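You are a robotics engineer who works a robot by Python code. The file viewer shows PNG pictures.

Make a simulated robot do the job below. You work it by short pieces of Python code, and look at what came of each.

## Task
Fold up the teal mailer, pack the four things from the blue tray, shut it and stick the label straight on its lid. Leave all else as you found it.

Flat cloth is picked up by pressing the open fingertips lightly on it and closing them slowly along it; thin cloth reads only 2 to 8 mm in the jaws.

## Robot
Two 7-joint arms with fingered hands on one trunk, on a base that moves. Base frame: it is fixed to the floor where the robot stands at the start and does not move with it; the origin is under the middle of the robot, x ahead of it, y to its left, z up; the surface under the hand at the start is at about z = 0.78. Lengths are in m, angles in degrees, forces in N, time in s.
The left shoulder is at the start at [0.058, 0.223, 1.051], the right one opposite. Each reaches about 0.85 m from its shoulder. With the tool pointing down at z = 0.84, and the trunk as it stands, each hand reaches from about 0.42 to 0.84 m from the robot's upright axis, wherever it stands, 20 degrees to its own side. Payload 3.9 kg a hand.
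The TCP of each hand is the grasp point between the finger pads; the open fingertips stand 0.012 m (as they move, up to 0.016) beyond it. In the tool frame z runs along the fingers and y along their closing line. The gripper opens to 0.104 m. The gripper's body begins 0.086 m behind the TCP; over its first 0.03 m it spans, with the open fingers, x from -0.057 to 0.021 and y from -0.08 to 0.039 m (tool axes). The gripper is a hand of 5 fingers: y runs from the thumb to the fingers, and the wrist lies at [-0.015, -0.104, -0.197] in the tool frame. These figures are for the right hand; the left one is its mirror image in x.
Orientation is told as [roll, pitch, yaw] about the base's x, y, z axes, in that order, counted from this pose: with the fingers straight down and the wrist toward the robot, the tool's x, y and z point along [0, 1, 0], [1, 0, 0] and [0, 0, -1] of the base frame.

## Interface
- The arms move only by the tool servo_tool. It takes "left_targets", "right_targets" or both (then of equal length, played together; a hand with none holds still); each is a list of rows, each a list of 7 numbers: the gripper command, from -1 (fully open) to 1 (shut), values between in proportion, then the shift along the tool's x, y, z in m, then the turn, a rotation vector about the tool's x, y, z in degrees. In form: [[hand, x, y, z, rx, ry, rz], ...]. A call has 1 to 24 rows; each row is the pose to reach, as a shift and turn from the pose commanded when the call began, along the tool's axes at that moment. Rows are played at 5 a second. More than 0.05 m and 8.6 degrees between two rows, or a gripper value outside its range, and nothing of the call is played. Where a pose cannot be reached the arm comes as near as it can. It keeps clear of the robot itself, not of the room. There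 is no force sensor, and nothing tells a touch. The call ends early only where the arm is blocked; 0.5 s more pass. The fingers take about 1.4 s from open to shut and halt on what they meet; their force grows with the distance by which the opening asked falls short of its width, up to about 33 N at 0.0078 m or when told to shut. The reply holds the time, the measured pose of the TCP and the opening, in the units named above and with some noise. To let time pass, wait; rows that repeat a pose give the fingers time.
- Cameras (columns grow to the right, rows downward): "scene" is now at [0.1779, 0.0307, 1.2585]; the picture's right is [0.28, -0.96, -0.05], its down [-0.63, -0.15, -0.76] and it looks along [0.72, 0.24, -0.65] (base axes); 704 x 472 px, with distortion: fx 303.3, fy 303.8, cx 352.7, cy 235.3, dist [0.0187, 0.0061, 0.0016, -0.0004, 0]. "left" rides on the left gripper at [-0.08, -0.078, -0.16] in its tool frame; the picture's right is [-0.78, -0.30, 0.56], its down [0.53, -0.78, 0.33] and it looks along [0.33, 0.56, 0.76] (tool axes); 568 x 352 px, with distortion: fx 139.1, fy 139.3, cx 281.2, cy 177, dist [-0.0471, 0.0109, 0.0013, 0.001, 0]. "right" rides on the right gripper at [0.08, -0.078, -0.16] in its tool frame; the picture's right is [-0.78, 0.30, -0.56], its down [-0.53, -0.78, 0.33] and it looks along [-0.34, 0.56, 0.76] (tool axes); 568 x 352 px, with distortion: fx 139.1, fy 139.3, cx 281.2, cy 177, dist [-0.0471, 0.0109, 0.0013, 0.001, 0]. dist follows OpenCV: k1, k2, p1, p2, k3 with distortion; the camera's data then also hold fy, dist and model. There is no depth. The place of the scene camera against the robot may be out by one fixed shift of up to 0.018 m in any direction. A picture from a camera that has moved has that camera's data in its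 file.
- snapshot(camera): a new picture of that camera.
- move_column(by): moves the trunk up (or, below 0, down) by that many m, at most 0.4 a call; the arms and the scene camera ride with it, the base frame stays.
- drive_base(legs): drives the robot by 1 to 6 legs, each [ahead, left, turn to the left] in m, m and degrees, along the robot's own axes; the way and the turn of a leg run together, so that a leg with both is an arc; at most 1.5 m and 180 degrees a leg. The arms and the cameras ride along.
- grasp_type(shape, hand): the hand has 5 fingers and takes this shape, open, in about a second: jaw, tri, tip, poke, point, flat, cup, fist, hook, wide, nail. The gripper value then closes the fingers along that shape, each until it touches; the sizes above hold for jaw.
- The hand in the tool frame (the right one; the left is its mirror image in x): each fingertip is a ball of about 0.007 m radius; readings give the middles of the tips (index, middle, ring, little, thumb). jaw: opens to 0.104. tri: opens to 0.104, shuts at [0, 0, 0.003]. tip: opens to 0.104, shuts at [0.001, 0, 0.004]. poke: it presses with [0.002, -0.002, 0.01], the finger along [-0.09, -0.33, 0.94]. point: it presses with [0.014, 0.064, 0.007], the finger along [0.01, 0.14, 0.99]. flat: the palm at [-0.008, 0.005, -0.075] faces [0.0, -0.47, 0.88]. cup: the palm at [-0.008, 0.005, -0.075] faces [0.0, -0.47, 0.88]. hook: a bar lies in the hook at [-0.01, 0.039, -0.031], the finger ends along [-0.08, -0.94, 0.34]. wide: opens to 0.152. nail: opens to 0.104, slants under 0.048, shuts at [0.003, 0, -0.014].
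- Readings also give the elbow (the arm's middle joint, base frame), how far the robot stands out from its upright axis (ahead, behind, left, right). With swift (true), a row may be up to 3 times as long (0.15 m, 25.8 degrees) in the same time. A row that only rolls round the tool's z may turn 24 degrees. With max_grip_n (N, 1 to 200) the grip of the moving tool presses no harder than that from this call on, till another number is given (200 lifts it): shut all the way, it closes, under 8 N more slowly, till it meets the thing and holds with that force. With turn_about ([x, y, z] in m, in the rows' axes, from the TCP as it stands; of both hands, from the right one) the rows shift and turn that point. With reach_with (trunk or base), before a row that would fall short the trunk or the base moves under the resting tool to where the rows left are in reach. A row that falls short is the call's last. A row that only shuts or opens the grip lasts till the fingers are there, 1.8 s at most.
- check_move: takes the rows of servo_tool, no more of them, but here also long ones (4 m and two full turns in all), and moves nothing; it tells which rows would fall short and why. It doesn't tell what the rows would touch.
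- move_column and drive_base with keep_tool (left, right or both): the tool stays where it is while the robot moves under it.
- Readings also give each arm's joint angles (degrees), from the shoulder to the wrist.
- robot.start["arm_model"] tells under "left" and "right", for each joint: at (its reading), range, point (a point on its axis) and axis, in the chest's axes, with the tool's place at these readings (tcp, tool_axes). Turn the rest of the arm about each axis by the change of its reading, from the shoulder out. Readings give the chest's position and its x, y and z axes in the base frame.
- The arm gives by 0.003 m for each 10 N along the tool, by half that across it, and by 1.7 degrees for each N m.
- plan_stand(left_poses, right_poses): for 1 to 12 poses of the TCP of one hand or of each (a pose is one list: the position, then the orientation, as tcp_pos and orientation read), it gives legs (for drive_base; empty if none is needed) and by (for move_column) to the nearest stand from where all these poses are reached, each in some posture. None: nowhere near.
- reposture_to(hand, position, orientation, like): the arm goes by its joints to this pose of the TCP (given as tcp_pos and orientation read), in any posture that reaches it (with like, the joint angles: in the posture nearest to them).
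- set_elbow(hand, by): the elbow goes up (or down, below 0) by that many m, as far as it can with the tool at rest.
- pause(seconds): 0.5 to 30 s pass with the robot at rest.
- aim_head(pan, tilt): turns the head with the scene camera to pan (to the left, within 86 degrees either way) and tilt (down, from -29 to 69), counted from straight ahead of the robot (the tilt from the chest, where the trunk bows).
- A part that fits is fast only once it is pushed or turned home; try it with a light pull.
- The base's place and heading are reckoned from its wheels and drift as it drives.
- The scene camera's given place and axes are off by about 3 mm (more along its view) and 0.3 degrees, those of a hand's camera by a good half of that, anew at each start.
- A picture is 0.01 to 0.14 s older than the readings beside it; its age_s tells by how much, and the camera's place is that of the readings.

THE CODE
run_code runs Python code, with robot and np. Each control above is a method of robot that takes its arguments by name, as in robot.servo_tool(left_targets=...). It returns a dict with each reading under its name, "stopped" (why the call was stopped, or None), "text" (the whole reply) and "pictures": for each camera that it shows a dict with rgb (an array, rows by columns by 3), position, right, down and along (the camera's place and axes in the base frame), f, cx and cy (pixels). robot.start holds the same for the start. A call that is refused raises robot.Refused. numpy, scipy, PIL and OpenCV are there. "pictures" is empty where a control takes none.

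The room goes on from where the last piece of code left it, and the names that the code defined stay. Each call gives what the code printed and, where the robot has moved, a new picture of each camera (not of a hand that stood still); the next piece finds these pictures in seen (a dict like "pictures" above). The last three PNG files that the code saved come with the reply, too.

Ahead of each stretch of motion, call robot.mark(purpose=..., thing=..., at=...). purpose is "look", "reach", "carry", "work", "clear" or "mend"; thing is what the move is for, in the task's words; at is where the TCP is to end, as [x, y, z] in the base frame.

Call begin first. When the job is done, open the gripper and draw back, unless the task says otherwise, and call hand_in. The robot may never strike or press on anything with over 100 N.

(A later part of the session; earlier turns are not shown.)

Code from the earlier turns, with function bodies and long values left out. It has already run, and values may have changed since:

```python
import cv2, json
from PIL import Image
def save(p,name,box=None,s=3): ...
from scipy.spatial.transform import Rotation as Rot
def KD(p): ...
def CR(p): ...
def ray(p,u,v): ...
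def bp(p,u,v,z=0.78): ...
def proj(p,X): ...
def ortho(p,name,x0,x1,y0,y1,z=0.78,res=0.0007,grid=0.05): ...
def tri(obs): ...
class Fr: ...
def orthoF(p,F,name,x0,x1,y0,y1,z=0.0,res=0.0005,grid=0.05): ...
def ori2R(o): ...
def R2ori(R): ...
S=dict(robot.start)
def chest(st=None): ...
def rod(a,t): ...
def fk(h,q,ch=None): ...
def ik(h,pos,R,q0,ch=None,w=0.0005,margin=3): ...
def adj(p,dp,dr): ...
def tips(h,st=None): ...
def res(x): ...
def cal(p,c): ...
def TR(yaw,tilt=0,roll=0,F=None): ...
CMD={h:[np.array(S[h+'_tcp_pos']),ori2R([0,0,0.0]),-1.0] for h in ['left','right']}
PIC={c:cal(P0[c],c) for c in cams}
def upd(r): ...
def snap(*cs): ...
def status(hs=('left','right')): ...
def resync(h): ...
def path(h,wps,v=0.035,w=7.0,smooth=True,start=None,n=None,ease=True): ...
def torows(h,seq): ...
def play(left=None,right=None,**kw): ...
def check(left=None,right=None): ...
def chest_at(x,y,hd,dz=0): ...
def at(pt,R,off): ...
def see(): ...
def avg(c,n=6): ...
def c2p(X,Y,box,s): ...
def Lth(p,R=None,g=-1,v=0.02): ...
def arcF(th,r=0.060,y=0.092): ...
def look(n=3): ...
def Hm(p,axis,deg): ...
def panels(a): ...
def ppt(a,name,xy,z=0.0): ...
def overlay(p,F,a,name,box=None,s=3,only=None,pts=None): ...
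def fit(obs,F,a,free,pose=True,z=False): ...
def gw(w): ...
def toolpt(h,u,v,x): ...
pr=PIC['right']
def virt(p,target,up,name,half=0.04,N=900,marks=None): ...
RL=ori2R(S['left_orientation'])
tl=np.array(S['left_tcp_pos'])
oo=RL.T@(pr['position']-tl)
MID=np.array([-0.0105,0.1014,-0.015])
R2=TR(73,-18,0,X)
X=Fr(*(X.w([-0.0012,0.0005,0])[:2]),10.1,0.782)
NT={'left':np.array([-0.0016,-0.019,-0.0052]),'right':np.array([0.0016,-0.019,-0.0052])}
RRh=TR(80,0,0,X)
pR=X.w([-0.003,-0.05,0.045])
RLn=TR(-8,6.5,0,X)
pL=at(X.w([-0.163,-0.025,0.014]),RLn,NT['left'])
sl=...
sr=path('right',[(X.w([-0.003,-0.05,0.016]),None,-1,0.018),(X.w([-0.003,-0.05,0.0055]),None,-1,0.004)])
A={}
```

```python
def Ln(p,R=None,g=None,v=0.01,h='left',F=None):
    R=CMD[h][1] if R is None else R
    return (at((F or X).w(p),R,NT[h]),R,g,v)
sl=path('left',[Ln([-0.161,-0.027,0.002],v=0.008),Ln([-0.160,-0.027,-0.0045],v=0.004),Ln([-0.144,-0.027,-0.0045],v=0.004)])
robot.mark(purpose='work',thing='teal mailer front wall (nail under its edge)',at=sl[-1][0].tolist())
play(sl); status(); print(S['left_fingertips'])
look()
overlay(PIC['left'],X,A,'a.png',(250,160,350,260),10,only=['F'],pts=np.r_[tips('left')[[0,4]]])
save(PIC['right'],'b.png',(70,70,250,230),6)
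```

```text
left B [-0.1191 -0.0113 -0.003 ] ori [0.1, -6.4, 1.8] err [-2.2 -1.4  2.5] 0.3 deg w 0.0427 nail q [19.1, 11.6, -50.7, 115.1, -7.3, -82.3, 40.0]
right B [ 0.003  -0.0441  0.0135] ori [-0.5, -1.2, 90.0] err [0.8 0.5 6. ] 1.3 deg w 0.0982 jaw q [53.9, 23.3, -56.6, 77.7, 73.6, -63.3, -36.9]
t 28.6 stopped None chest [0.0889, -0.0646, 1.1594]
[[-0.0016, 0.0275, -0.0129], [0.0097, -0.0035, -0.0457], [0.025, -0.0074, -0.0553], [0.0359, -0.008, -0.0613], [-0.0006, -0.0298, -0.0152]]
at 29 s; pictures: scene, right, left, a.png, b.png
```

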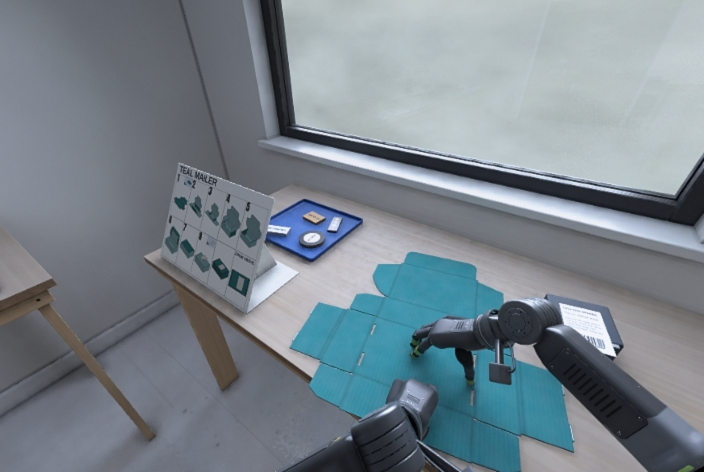

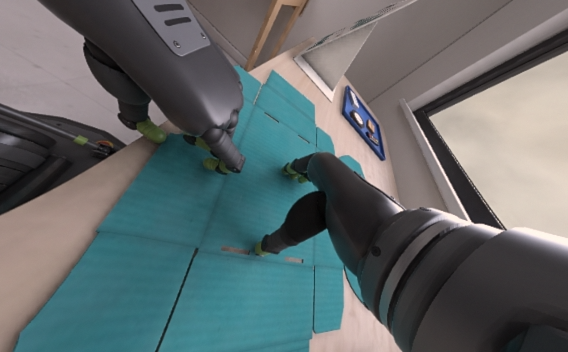

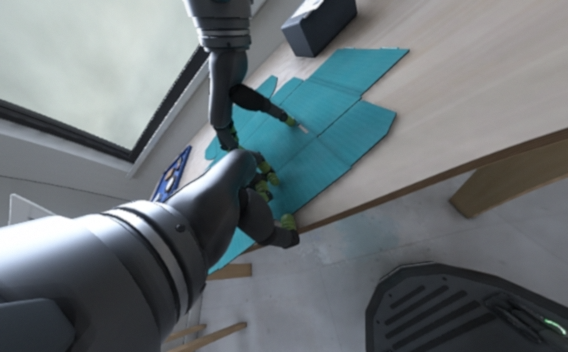

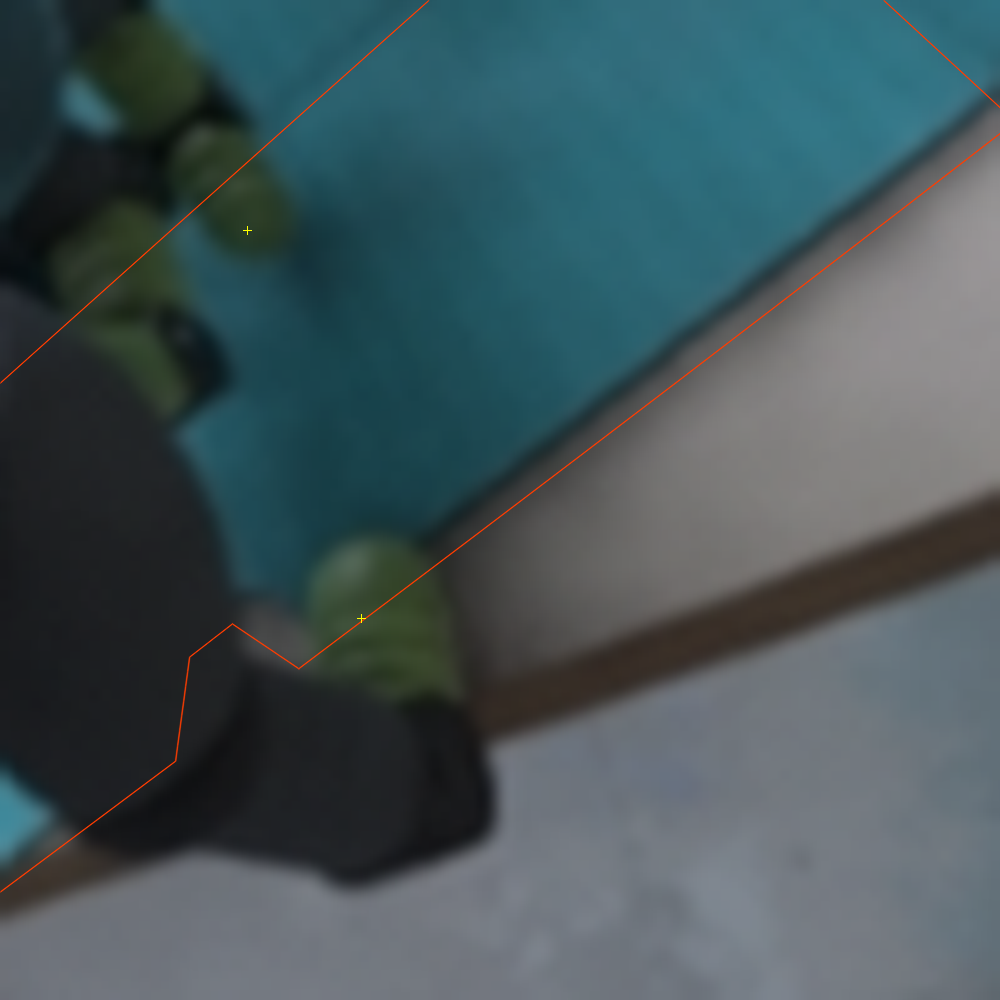

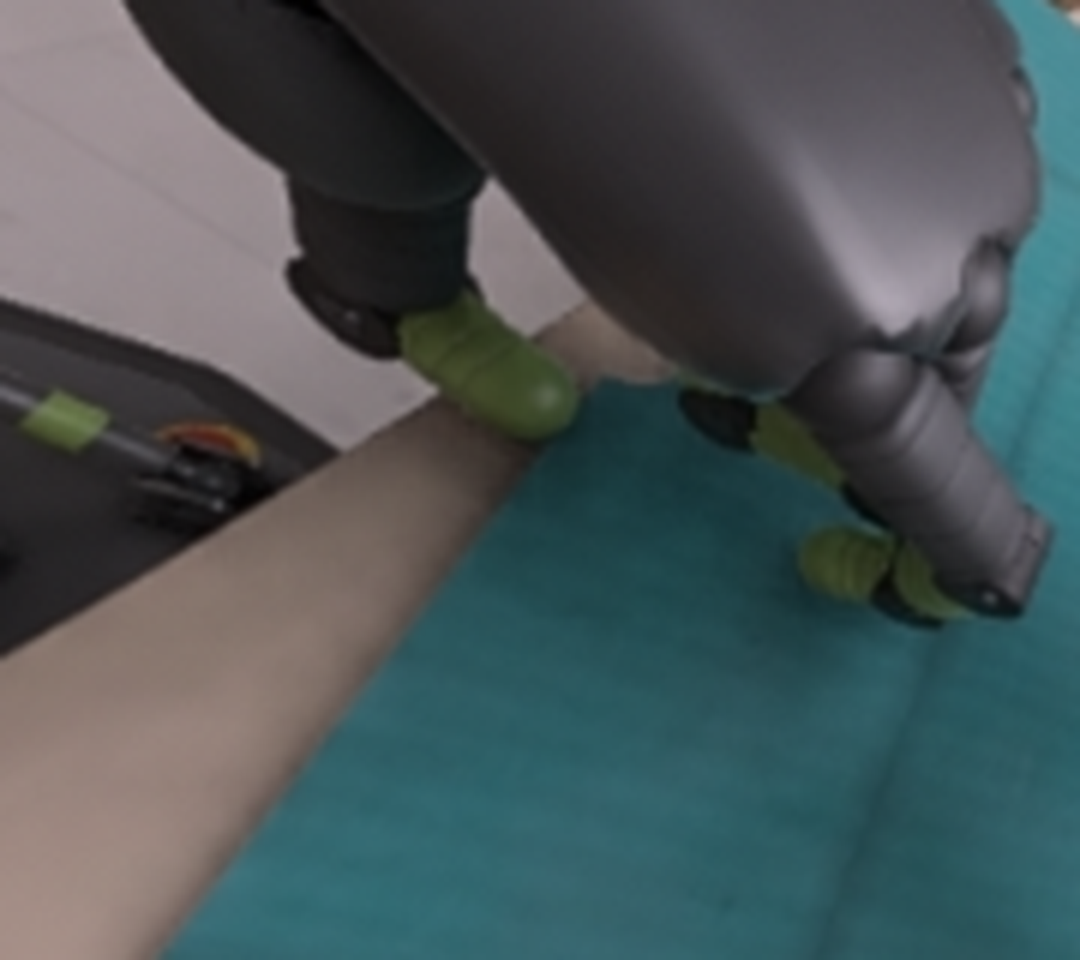

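```python
overlay(PIC['right'],X,A,'a.png',(0,40,340,352),3.5)
overlay(PIC['left'],X,A,'b.png',(200,40,430,280),4.5)
```

```text
at 29 s; pictures: a.png, b.png
```

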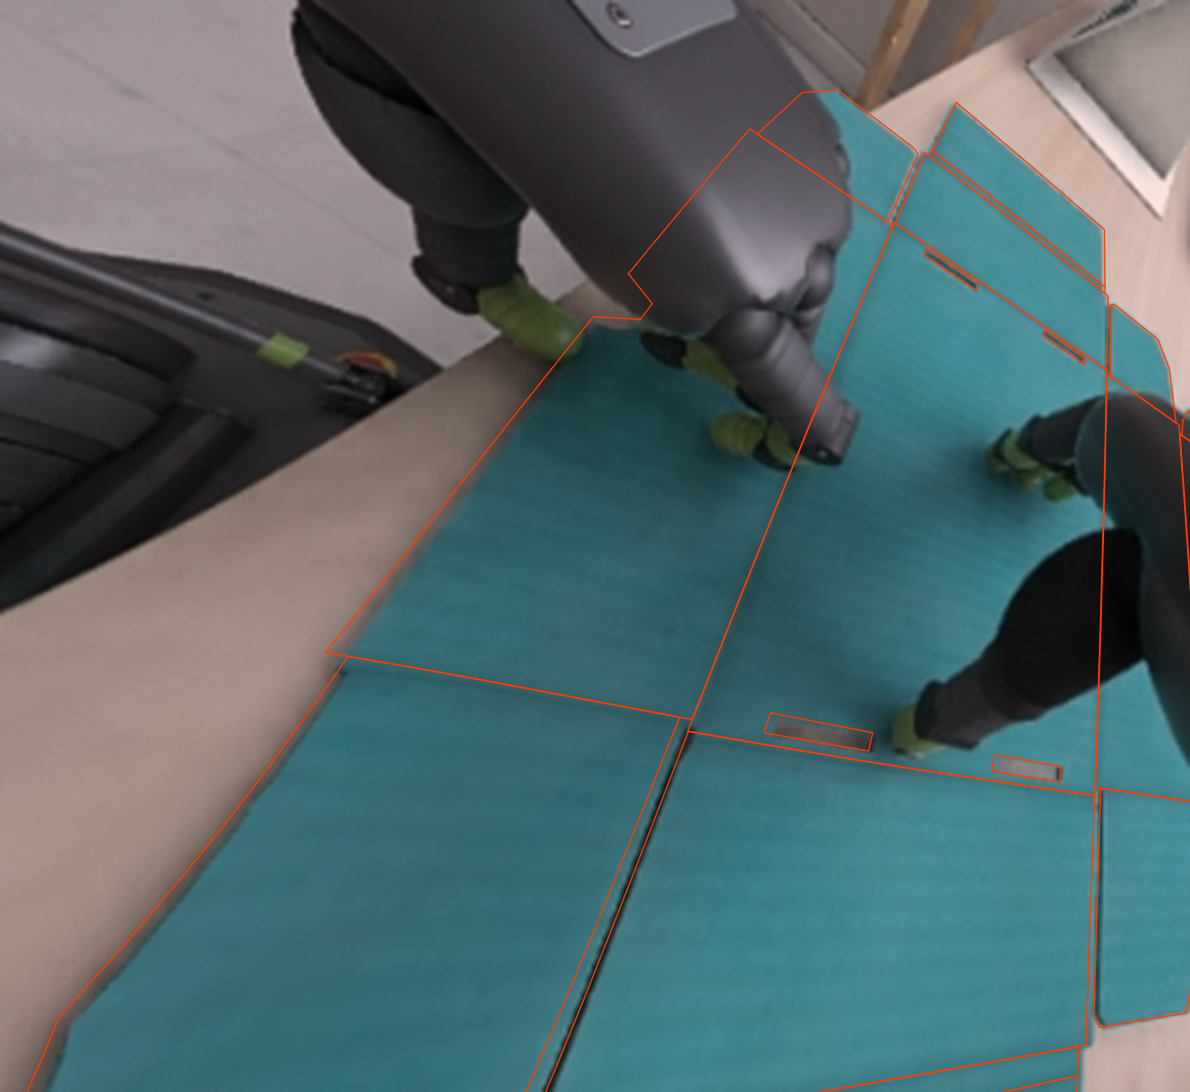

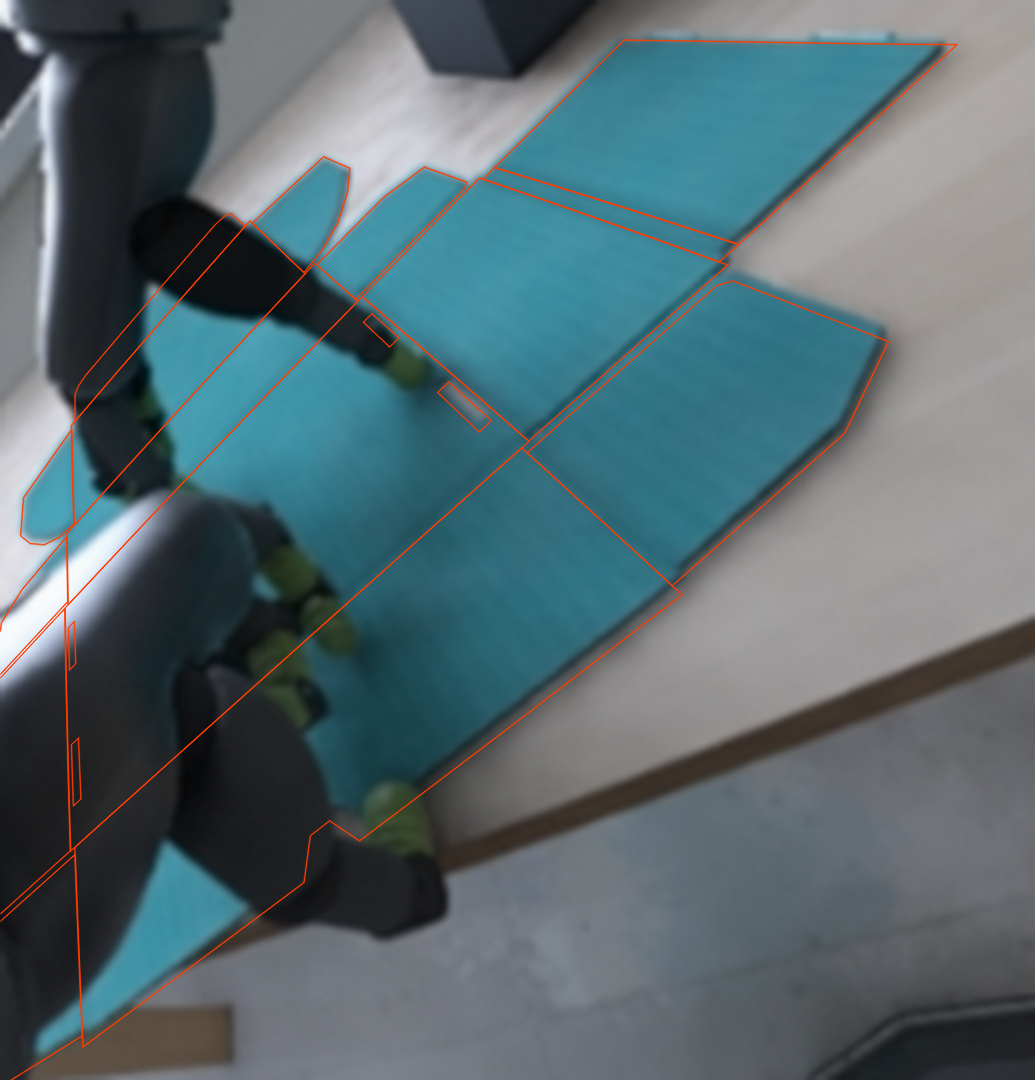

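```python
def arcN(th,r,y,off=0.003,x0=-0.0777):
    t=np.radians(th); return [x0-r*np.cos(t)-off*np.sin(t),y,-0.0012+r*np.sin(t)-off*np.cos(t)]
wps=[Ln(arcN(t,0.0668,-0.027),TR(-8,tl,0,X),v=0.006) for t,tl in [(3,8),(8,14),(15,22),(25,33),(35,42)]]
sl=path('left',wps,w=5)
robot.mark(purpose='work',thing='teal mailer front wall',at=sl[-1][0].tolist())
play(sl); status(); print(S['left_fingertips'])
look()
save(PIC['left'],'a.png',(200,60,460,290),4)
overlay(PIC['right'],X,{'F':35},'b.png',(0,40,340,352),3.5)
```

```text
left B [-0.109  -0.0123  0.0463] ori [0.1, -42.0, 1.9] err [-0.  -1.3  0.8] 0.2 deg w 0.0427 nail q [6.4, 18.5, -55.2, 118.9, -49.2, -52.7, 61.2]
right B [ 0.0045 -0.043   0.0133] ori [-0.5, -1.2, 89.9] err [2.  2.  5.8] 1.3 deg w 0.1027 jaw q [53.9, 23.2, -56.6, 77.7, 73.5, -63.2, -36.8]
t 31.1 stopped None chest [0.0892, -0.0641, 1.16]
[[-0.0016, 0.0275, -0.0129], [0.0097, -0.0035, -0.0457], [0.025, -0.0074, -0.0553], [0.0359, -0.008, -0.0613], [-0.0008, -0.0295, -0.0152]]
at 31 s; pictures: scene, right, left, a.png, b.png
```

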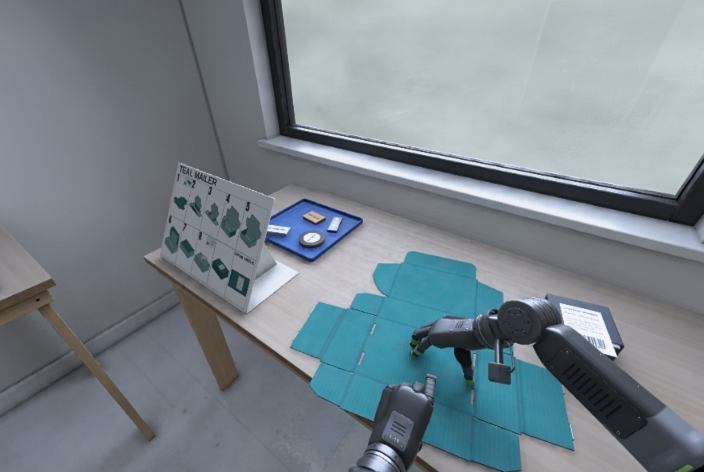

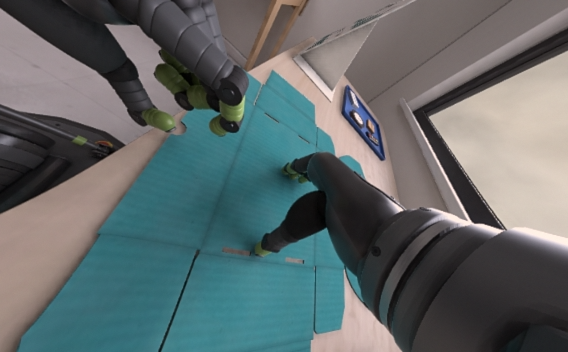

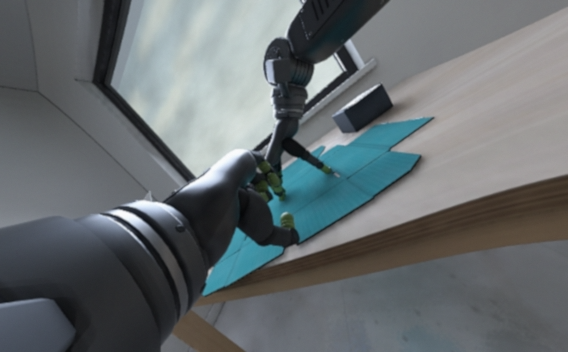

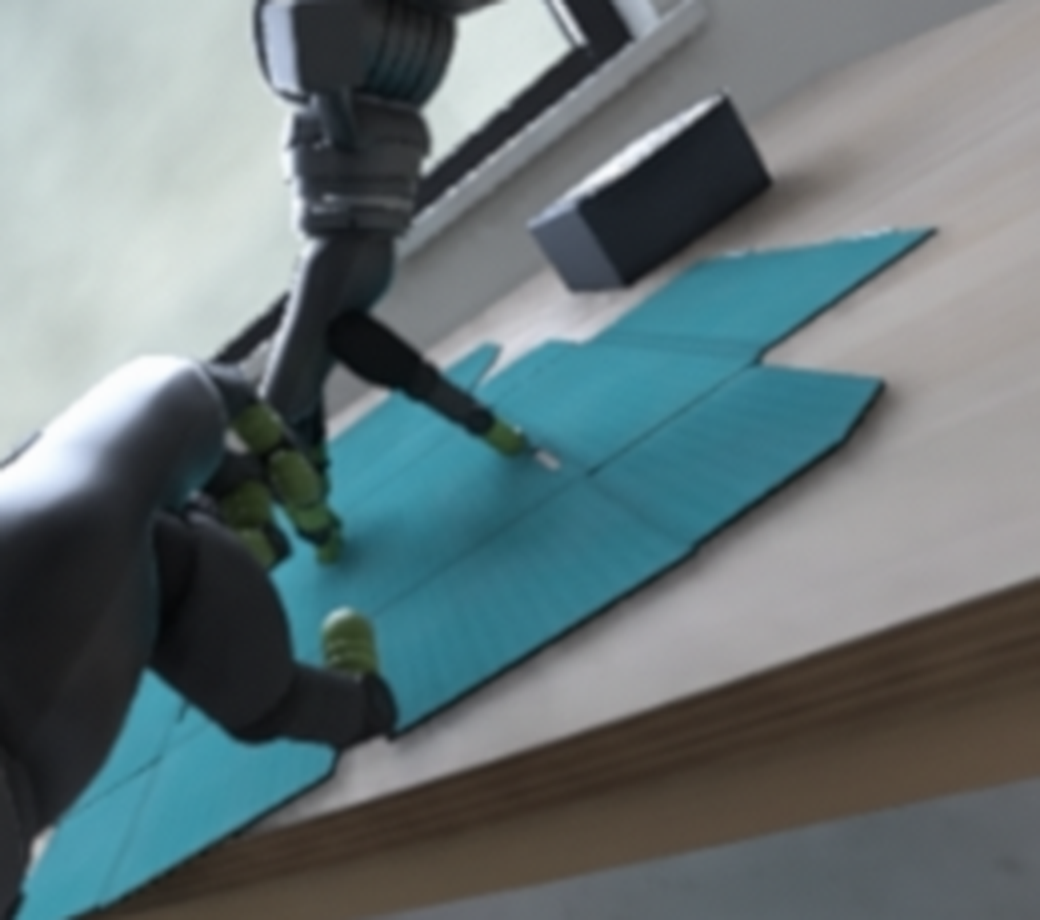

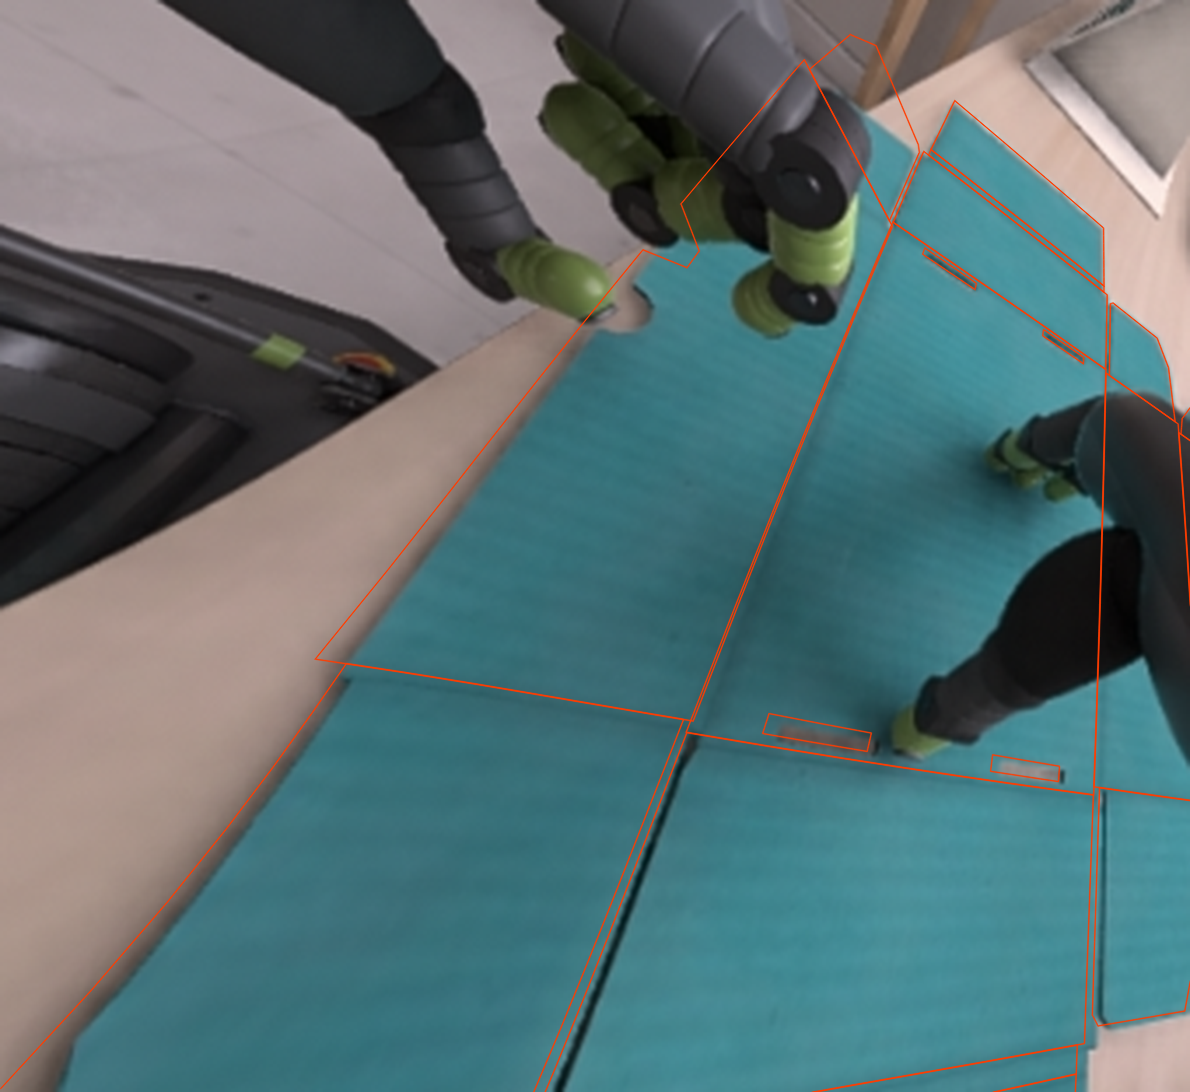

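```python
X=Fr(*(X.w([0.003,0.0,0])[:2]),10.1,0.782)
NI={'left':np.array([-0.0016,0.019,-0.0038]),'right':np.array([0.0016,0.019,-0.0038])}
Rk=TR(-10,-9,0,X); Rk2=TR(-2,-9,0,X)
def Li(p,R,v): return (at(X.w(p),R,NI['left']),R,None,v)
sl=path('left',[(X.w([-0.11,0.09,0.05]),TR(-10,22,0,X),None),Li([0.07,0.232,0.035],Rk,0.035),Li([0.086,0.238,0.012],Rk,0.02),Li([0.086,0.238,-0.0045],Rk,0.008)])
robot.mark(purpose='mend',thing='teal mailer (swing its front wall over the table edge)',at=sl[-1][0].tolist())
play(sl)
sl=path('left',[Li([0.02,0.246,-0.0045],Rk2,0.009)])
play(sl); status(); print(S['left_fingertips'])
look()
orthoF(PIC['scene'],X,'a.png',-0.24,0.42,-0.35,0.45,z=0.0,res=0.0007)
save(PIC['right'],'b.png',(0,0,400,352),3)
```

```text
left B [ 0.0392  0.2503 -0.002 ] ori [-0.1, 8.7, 8.2] err [ 1.1 -1.1  1.3] 0.3 deg w 0.0432 nail q [45.6, 38.3, -45.2, 84.3, 42.7, -69.4, 23.9]
right B [ 0.0043 -0.0425  0.0135] ori [-0.4, -1.3, 90.2] err [1.6 2.4 6. ] 1.4 deg w 0.0979 jaw q [53.8, 23.2, -56.5, 77.6, 73.9, -63.3, -37.3]
t 36.8 stopped None chest [0.0905, -0.063, 1.16]
[[-0.0007, 0.0298, -0.0139], [0.0097, -0.0035, -0.0457], [0.025, -0.0074, -0.0553], [0.0359, -0.008, -0.0613], [-0.0008, -0.0295, -0.0152]]
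at 37 s; pictures: scene, right, left, a.png, b.png
```

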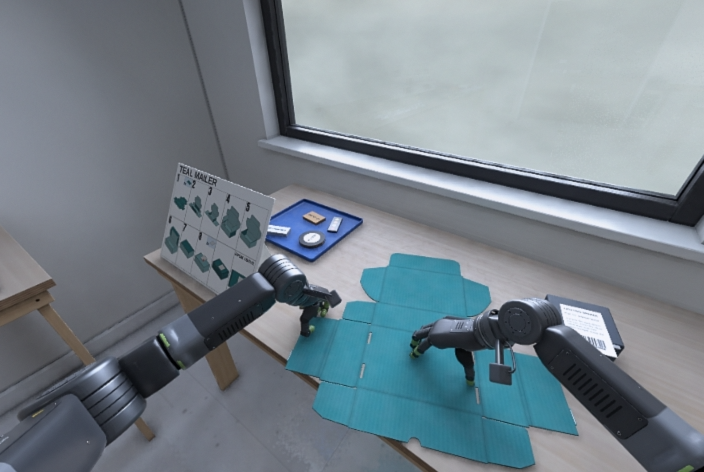

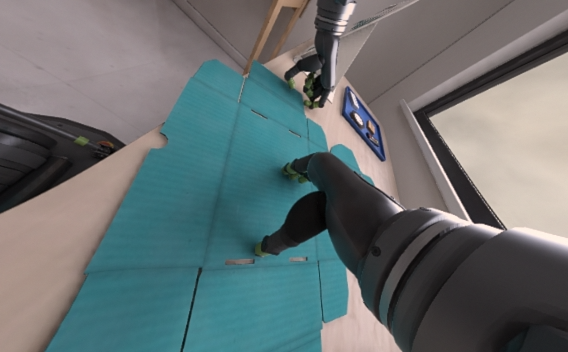

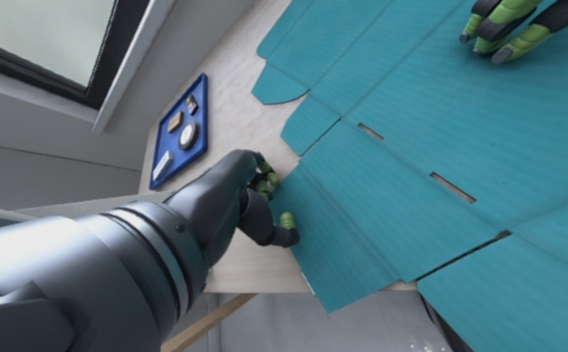

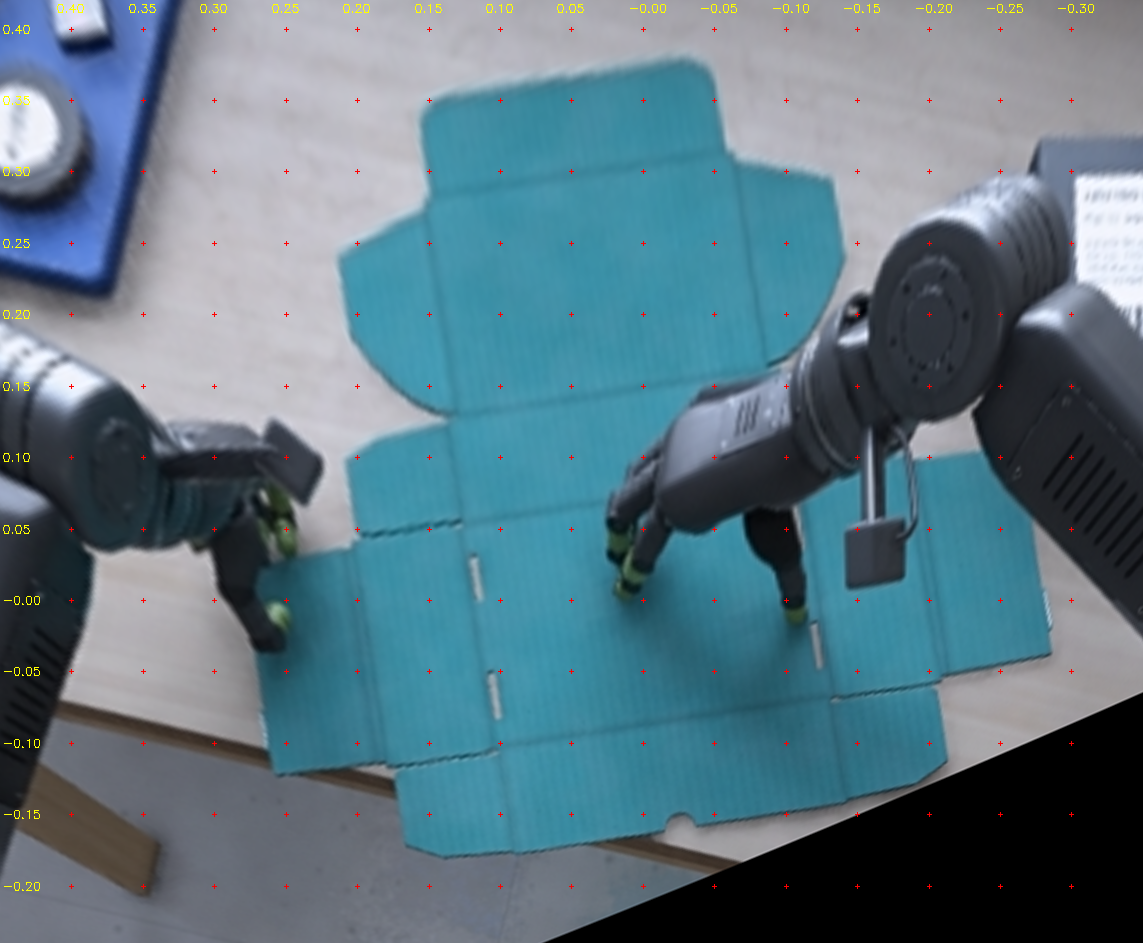

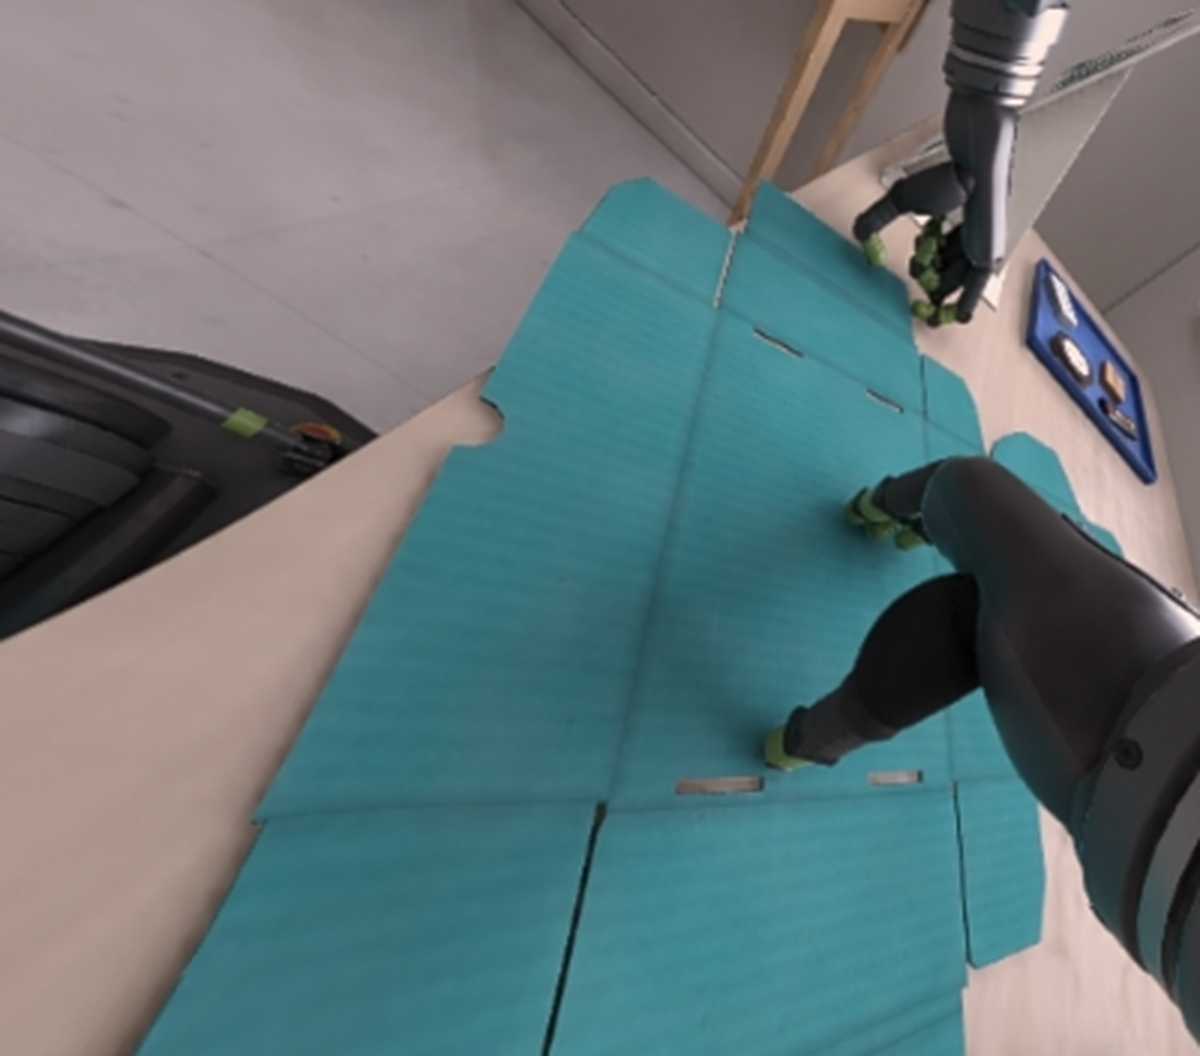

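```python
def o2p(p,F,c,r,x1,y1,res,z=0): return proj(p,F.w([x1-r*res,y1-c*res,z]))[0]
ps=PIC['scene']; pr=PIC['right']; pl=PIC['left']
o=[(ps,o2p(ps,X,c,r,0.42,0.45,0.0007),k,xy) for c,r,k,xy in [(475,578,'base',(0.042,0.1143)),(494,695,'base',(-0.042,0.1143)),(817,646,'base',(-0.042,-0.1143)),(276,773,'iL',(-0.0735,0.2755)),(1051,654,'iR',(-0.0735,-0.2755)),(339,259,'dL',(0.279,0.175)),(832,180,'dR',(0.279,-0.175))]]
o+=[(pr,c2p(a,b,(0,0),3),'base',xy) for a,b,xy in [(777,342,(-0.042,0.1143)),(884,400,(0.042,0.1143)),(720,786,(-0.042,-0.1143)),(895,778,(0.042,-0.1143))]]
o+=[(pl,uv,'base',xy) for uv,xy in [((371,131.5),(0.042,0.1143)),((453,187.5),(-0.042,0.1143))]]
Xo=X
X,A=fit(o,X,{},[],z=True)
for p,uvs in ((pl,[(230,292),(300,292),(400,290)]),(pr,[(0,212),(100,157),(155,127)])):
    print([X.l(bp(p,u,v,0.779)).round(4) for u,v in uvs])
print('right tips',X.l(tips('right')).round(3),'robot',X.l([0.106,-0.0635,0.78]))
```

```text
pose [0.6057 0.0857 0.7823] 19.06 {} res [0.8, 0.5, 0.5, 1.0, 0.9, 0.5, -0.9, 1.4, 1.6, 1.1, 0.2, -0.2, 0.5, 0.1, 0.4, 0.2, 0.6, 0.1, 1.2, -0.9, 0.8, -0.9, -0.9, 0.0, -0.1, 0.1]
[array([ 0.0019,  0.4029, -0.0033]), array([-0.0439,  0.2928, -0.0033]), array([-0.0815,  0.2033, -0.0033])]
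[array([-0.2009, -0.0808, -0.0033]), array([-0.1829, -0.0319, -0.0033]), array([-0.1601,  0.0168, -0.0033])]
right tips [[ 0.011  0.014  0.01 ]
 [ 0.028  0.008  0.008]
 [ 0.044  0.004  0.013]
 [ 0.057 -0.005  0.032]
 [-0.021 -0.1    0.009]] robot [-0.52101925  0.02217    -0.00234383]
at 37 s; pictures: none, as the robot has not moved
```

```python
Rf=TR(-15,47,0,X)
sl=path('left',[(CMD['left'][0]+np.array([0.003,0,0.022]),None,None,0.02),Ln([-0.10,0.18,0.05],TR(-13,20,0,X),v=0.035),Ln([-0.165,0.115,0.025],TR(-15,42,0,X),v=0.03),Ln([-0.170,0.101,-0.014],Rf,v=0.02),Ln([-0.137,0.101,-0.015],Rf,v=0.014)])
sr=path('right',[(CMD['right'][0]+X.R@np.array([0.010,-0.002,-0.0015]),TR(78,0,0,X),None)],n=6)
robot.mark(purpose='reach',thing='teal mailer front wall',at=sl[-1][0].tolist())
play(sl,sr)
wps=[Ln(arcN(t,0.056,y,x0=-0.0792),Rf,v=0.010) for t,y in [(0,0.101),(12,0.10),(25,0.094),(40,0.086),(55,0.08),(70,0.078),(85,0.078),(100,0.078),(115,0.078)]]
sl=path('left',wps)
robot.mark(purpose='work',thing='teal mailer front wall',at=sl[-1][0].tolist())
play(sl); status(); print(S['left_fingertips'])
look()
overlay(PIC['right'],X,{'F':115},'a.png',(0,0,400,352),3)
save(PIC['scene'],'b.png',(270,240,600,472),4)
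```

```text
left B [-0.0432  0.0747  0.0652] ori [0.0, -47.1, 3.7] err [-1.   0.2  1.7] 0.4 deg w 0.0423 nail q [9.5, 28.3, -44.7, 117.5, -44.1, -42.8, 67.4]
right B [ 0.0127 -0.0425  0.0122] ori [-0.4, -1.1, 97.2] err [-0.4  3.3  6.2] 1.2 deg w 0.0956 jaw q [56.3, 20.4, -56.1, 70.1, 79.0, -66.7, -48.6]
t 44.7 stopped None chest [0.0896, -0.0638, 1.1599]
[[-0.0018, 0.0276, -0.0132], [0.0097, -0.0035, -0.0457], [0.025, -0.0074, -0.0553], [0.0359, -0.008, -0.0613], [-0.0002, -0.0291, -0.0153]]
at 45 s; pictures: scene, right, left, a.png, b.png
```

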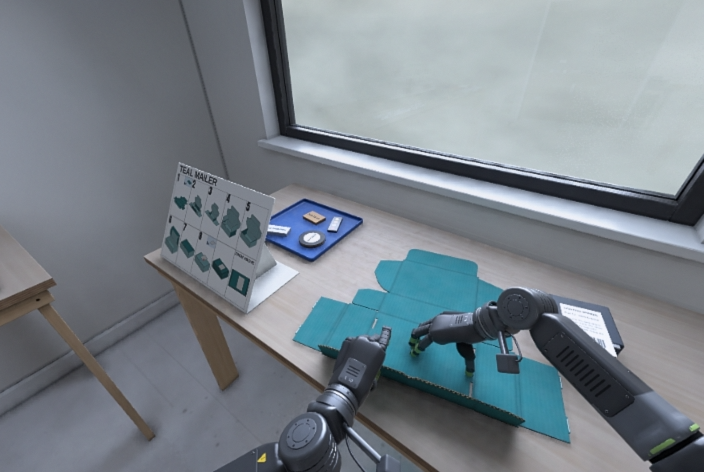

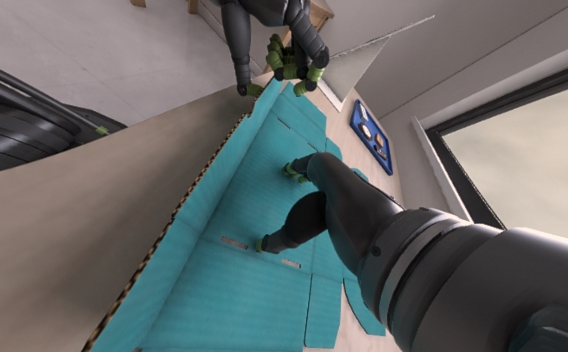

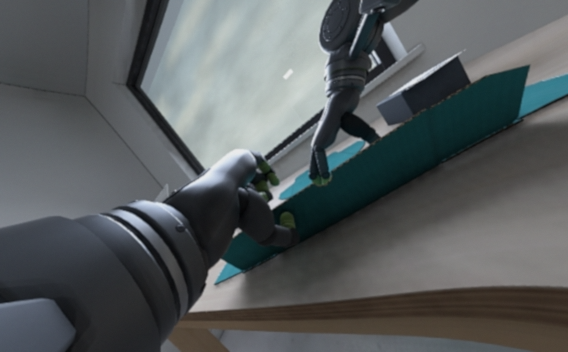

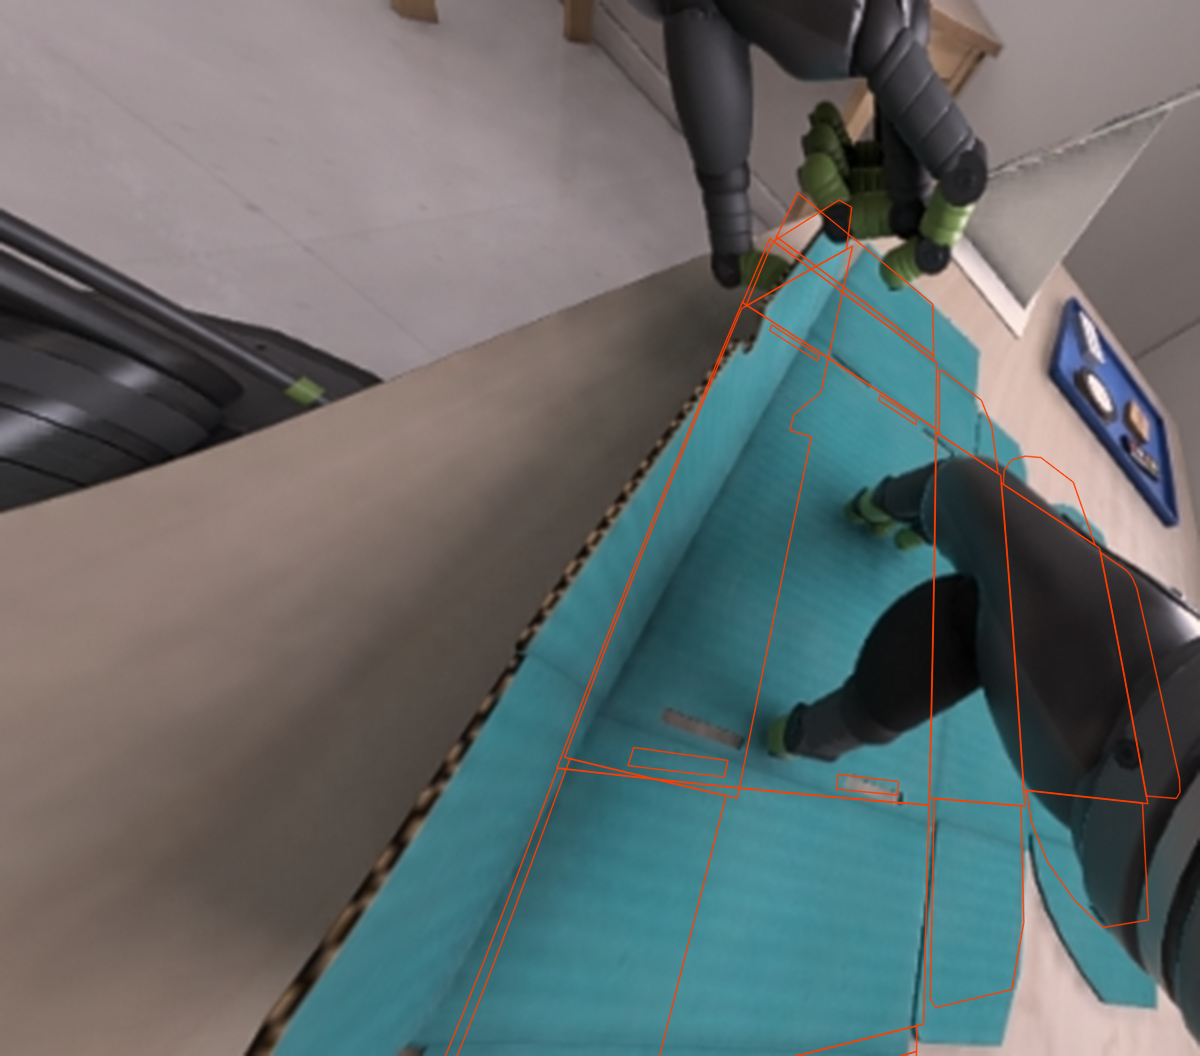

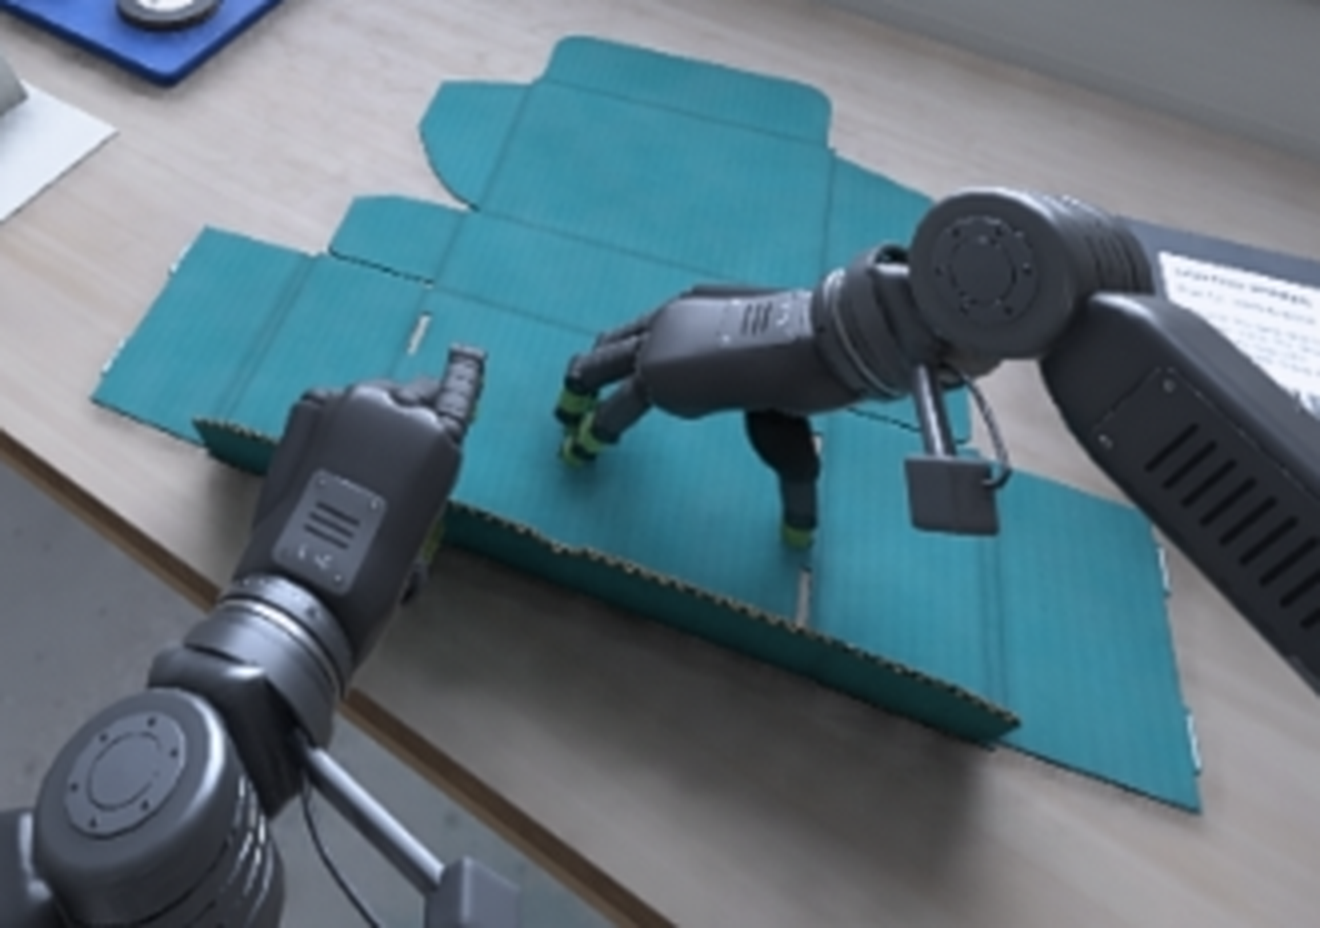

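```python
ps=PIC['scene']; pr=PIC['right']; pl=PIC['left']
bs=(270,240)
o=[(ps,c2p(a,b,bs,4),k,xy) for a,b,k,xy in [(420,333,'base',(0.042,0.1143)),(206,227,'iL',(0.0735,0.2755)),(92,399,'iL',(-0.0735,0.2755)),(1199,809,'iR',(-0.0735,-0.2755)),(441,82,'dL',(0.279,0.175)),(1019,722,'eFR',(-0.1355,-0.1916)),(194,420,'eFL',(-0.1355,0.1916)),(562,550,'F',(-0.1435,0))]]
o+=[(pr,c2p(a,b,(0,0),3),k,xy) for a,b,k,xy in [(702,728,'base',(-0.042,-0.1143)),(870,790,'base',(0.042,-0.1143)),(524,653,'F',(-0.153,-0.117))]]
X,A=fit(o,X,{'F':80},['F'])
print(X.l(tips('right')).round(3)); print(X.l(tips('left')).round(3))
for h in ['left','right']:
    p,R,_=fk(h,S[h+'_joint angles']); print(h,((p-CMD[h][0])*1000).round(1),Rot.from_matrix(R@CMD[h][1].T).as_rotvec(degrees=True).round(2))
overlay(pr,X,A,'a.png',(0,0,400,352),3)
```

```text
pose [0.6273 0.0968 0.7823] 10.0 {'F': np.float64(70.7)} res [0.0, 0.8, 0.1, 0.7, -0.5, 1.3, 2.1, 2.7, 0.7, 0.4, 1.3, 1.8, 0.1, 1.5, -0.0, 1.0, 1.7, 0.9, 2.8, 0.2, 1.7, -1.6]
[[-0.013  0.009  0.009]
 [ 0.004  0.011  0.007]
 [ 0.021  0.008  0.012]
 [ 0.036  0.004  0.03 ]
 [-0.012 -0.106  0.007]]
[[-0.068  0.058  0.092]
 [-0.112  0.074  0.091]
 [-0.12   0.091  0.095]
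 [-0.123  0.102  0.099]
 [-0.108  0.064  0.052]]
left [-2.1 -2.   3.6] [ 0.1  -0.13 -0.28]
right [0.4 1.9 9.1] [ 1.21 -0.39 -0.  ]
at 45 s; pictures: a.png
```

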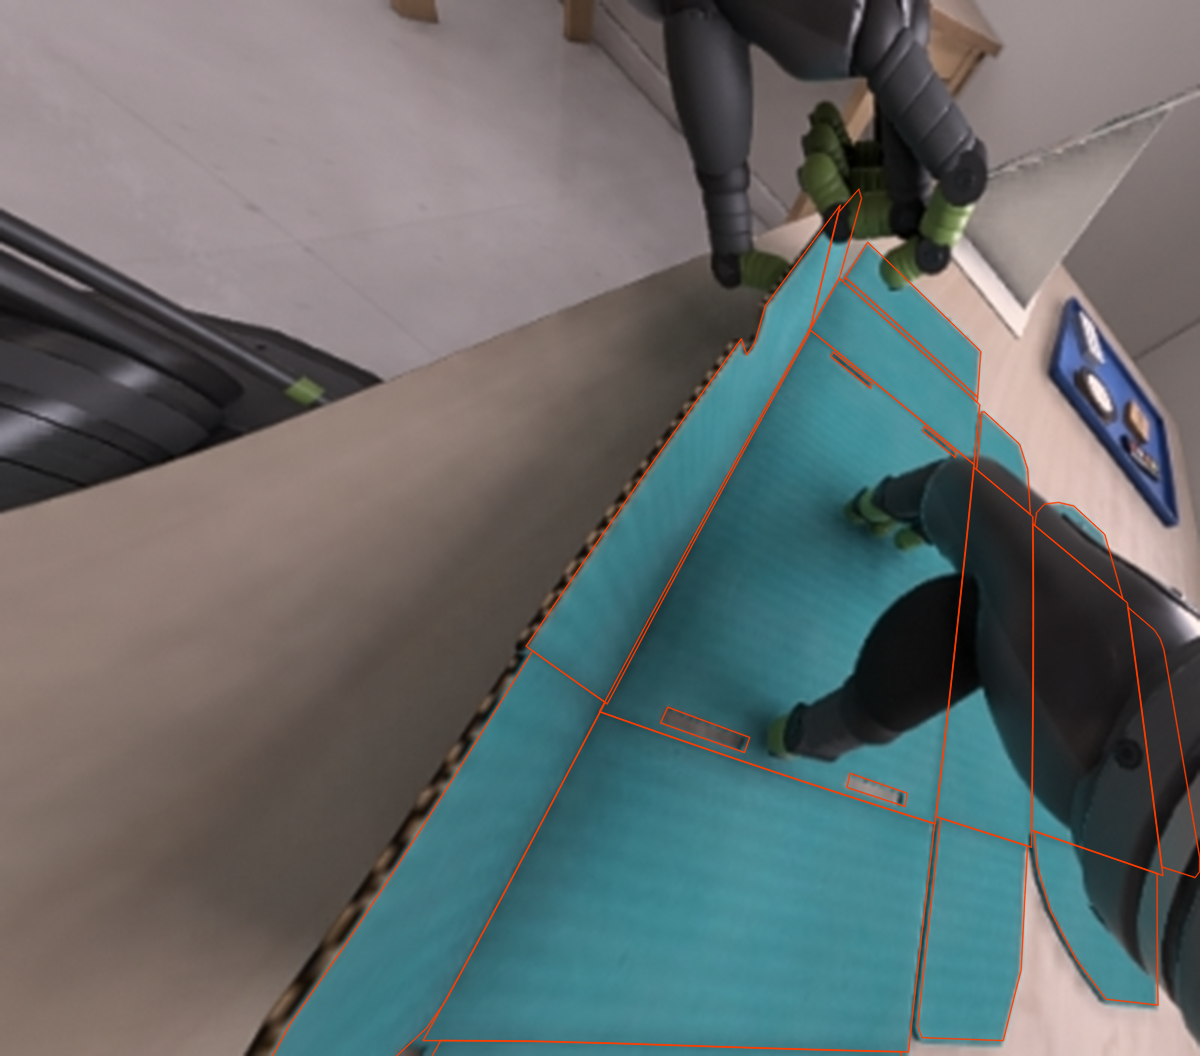

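```python
Rp=TR(-12,52,0,X)
CT=np.array([0.0,0.0,-0.006])
def Lc(p,R=None,g=1,v=0.012,h='left'):
    R=CMD[h][1] if R is None else R
    return (at(X.w(p),R,CT),R,g,v)
sl=path('left',[(CMD['left'][0]+X.R@np.array([-0.035,-0.005,0.002]),None,None,0.015),(CMD['left'][0]+X.R@np.array([-0.07,-0.04,0.005]),Rp,0.6,0.025),Lc([-0.160,-0.035,0.055],Rp,1,0.025)])
sr=path('right',[(CMD['right'][0]+X.R@np.array([0.018,0.008,-0.001]),None,None)],n=len(sl))
robot.mark(purpose='reach',thing='teal mailer front wall',at=sl[-1][0].tolist())
play(sl,sr); status(); print(S['left_fingertips'])
look()
overlay(PIC['right'],X,A,'a.png',(0,0,400,352),3)
save(PIC['scene'],'b.png',(270,240,600,472),4)
```

```text
left B [-0.1312 -0.0145  0.0529] ori [0.4, -51.9, -2.3] err [-0.1 -0.9 -0.7] 0.3 deg w 0.0191 nail q [-1.9, 19.7, -51.9, 117.8, -68.6, -39.0, 73.9]
right B [ 0.0297 -0.0385  0.0136] ori [-0.2, -1.6, 97.7] err [-1.5  0.8  8.6] 1.7 deg w 0.0935 jaw q [58.1, 17.1, -55.6, 63.3, 80.4, -67.1, -52.8]
t 47.2 stopped None chest [0.0885, -0.0654, 1.1608]
[[-0.0041, 0.0062, -0.0127], [0.0097, -0.0035, -0.0457], [0.025, -0.0074, -0.0553], [0.0359, -0.008, -0.0613], [-0.0012, -0.0301, -0.0142]]
at 48 s; pictures: scene, right, left, a.png, b.png
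```

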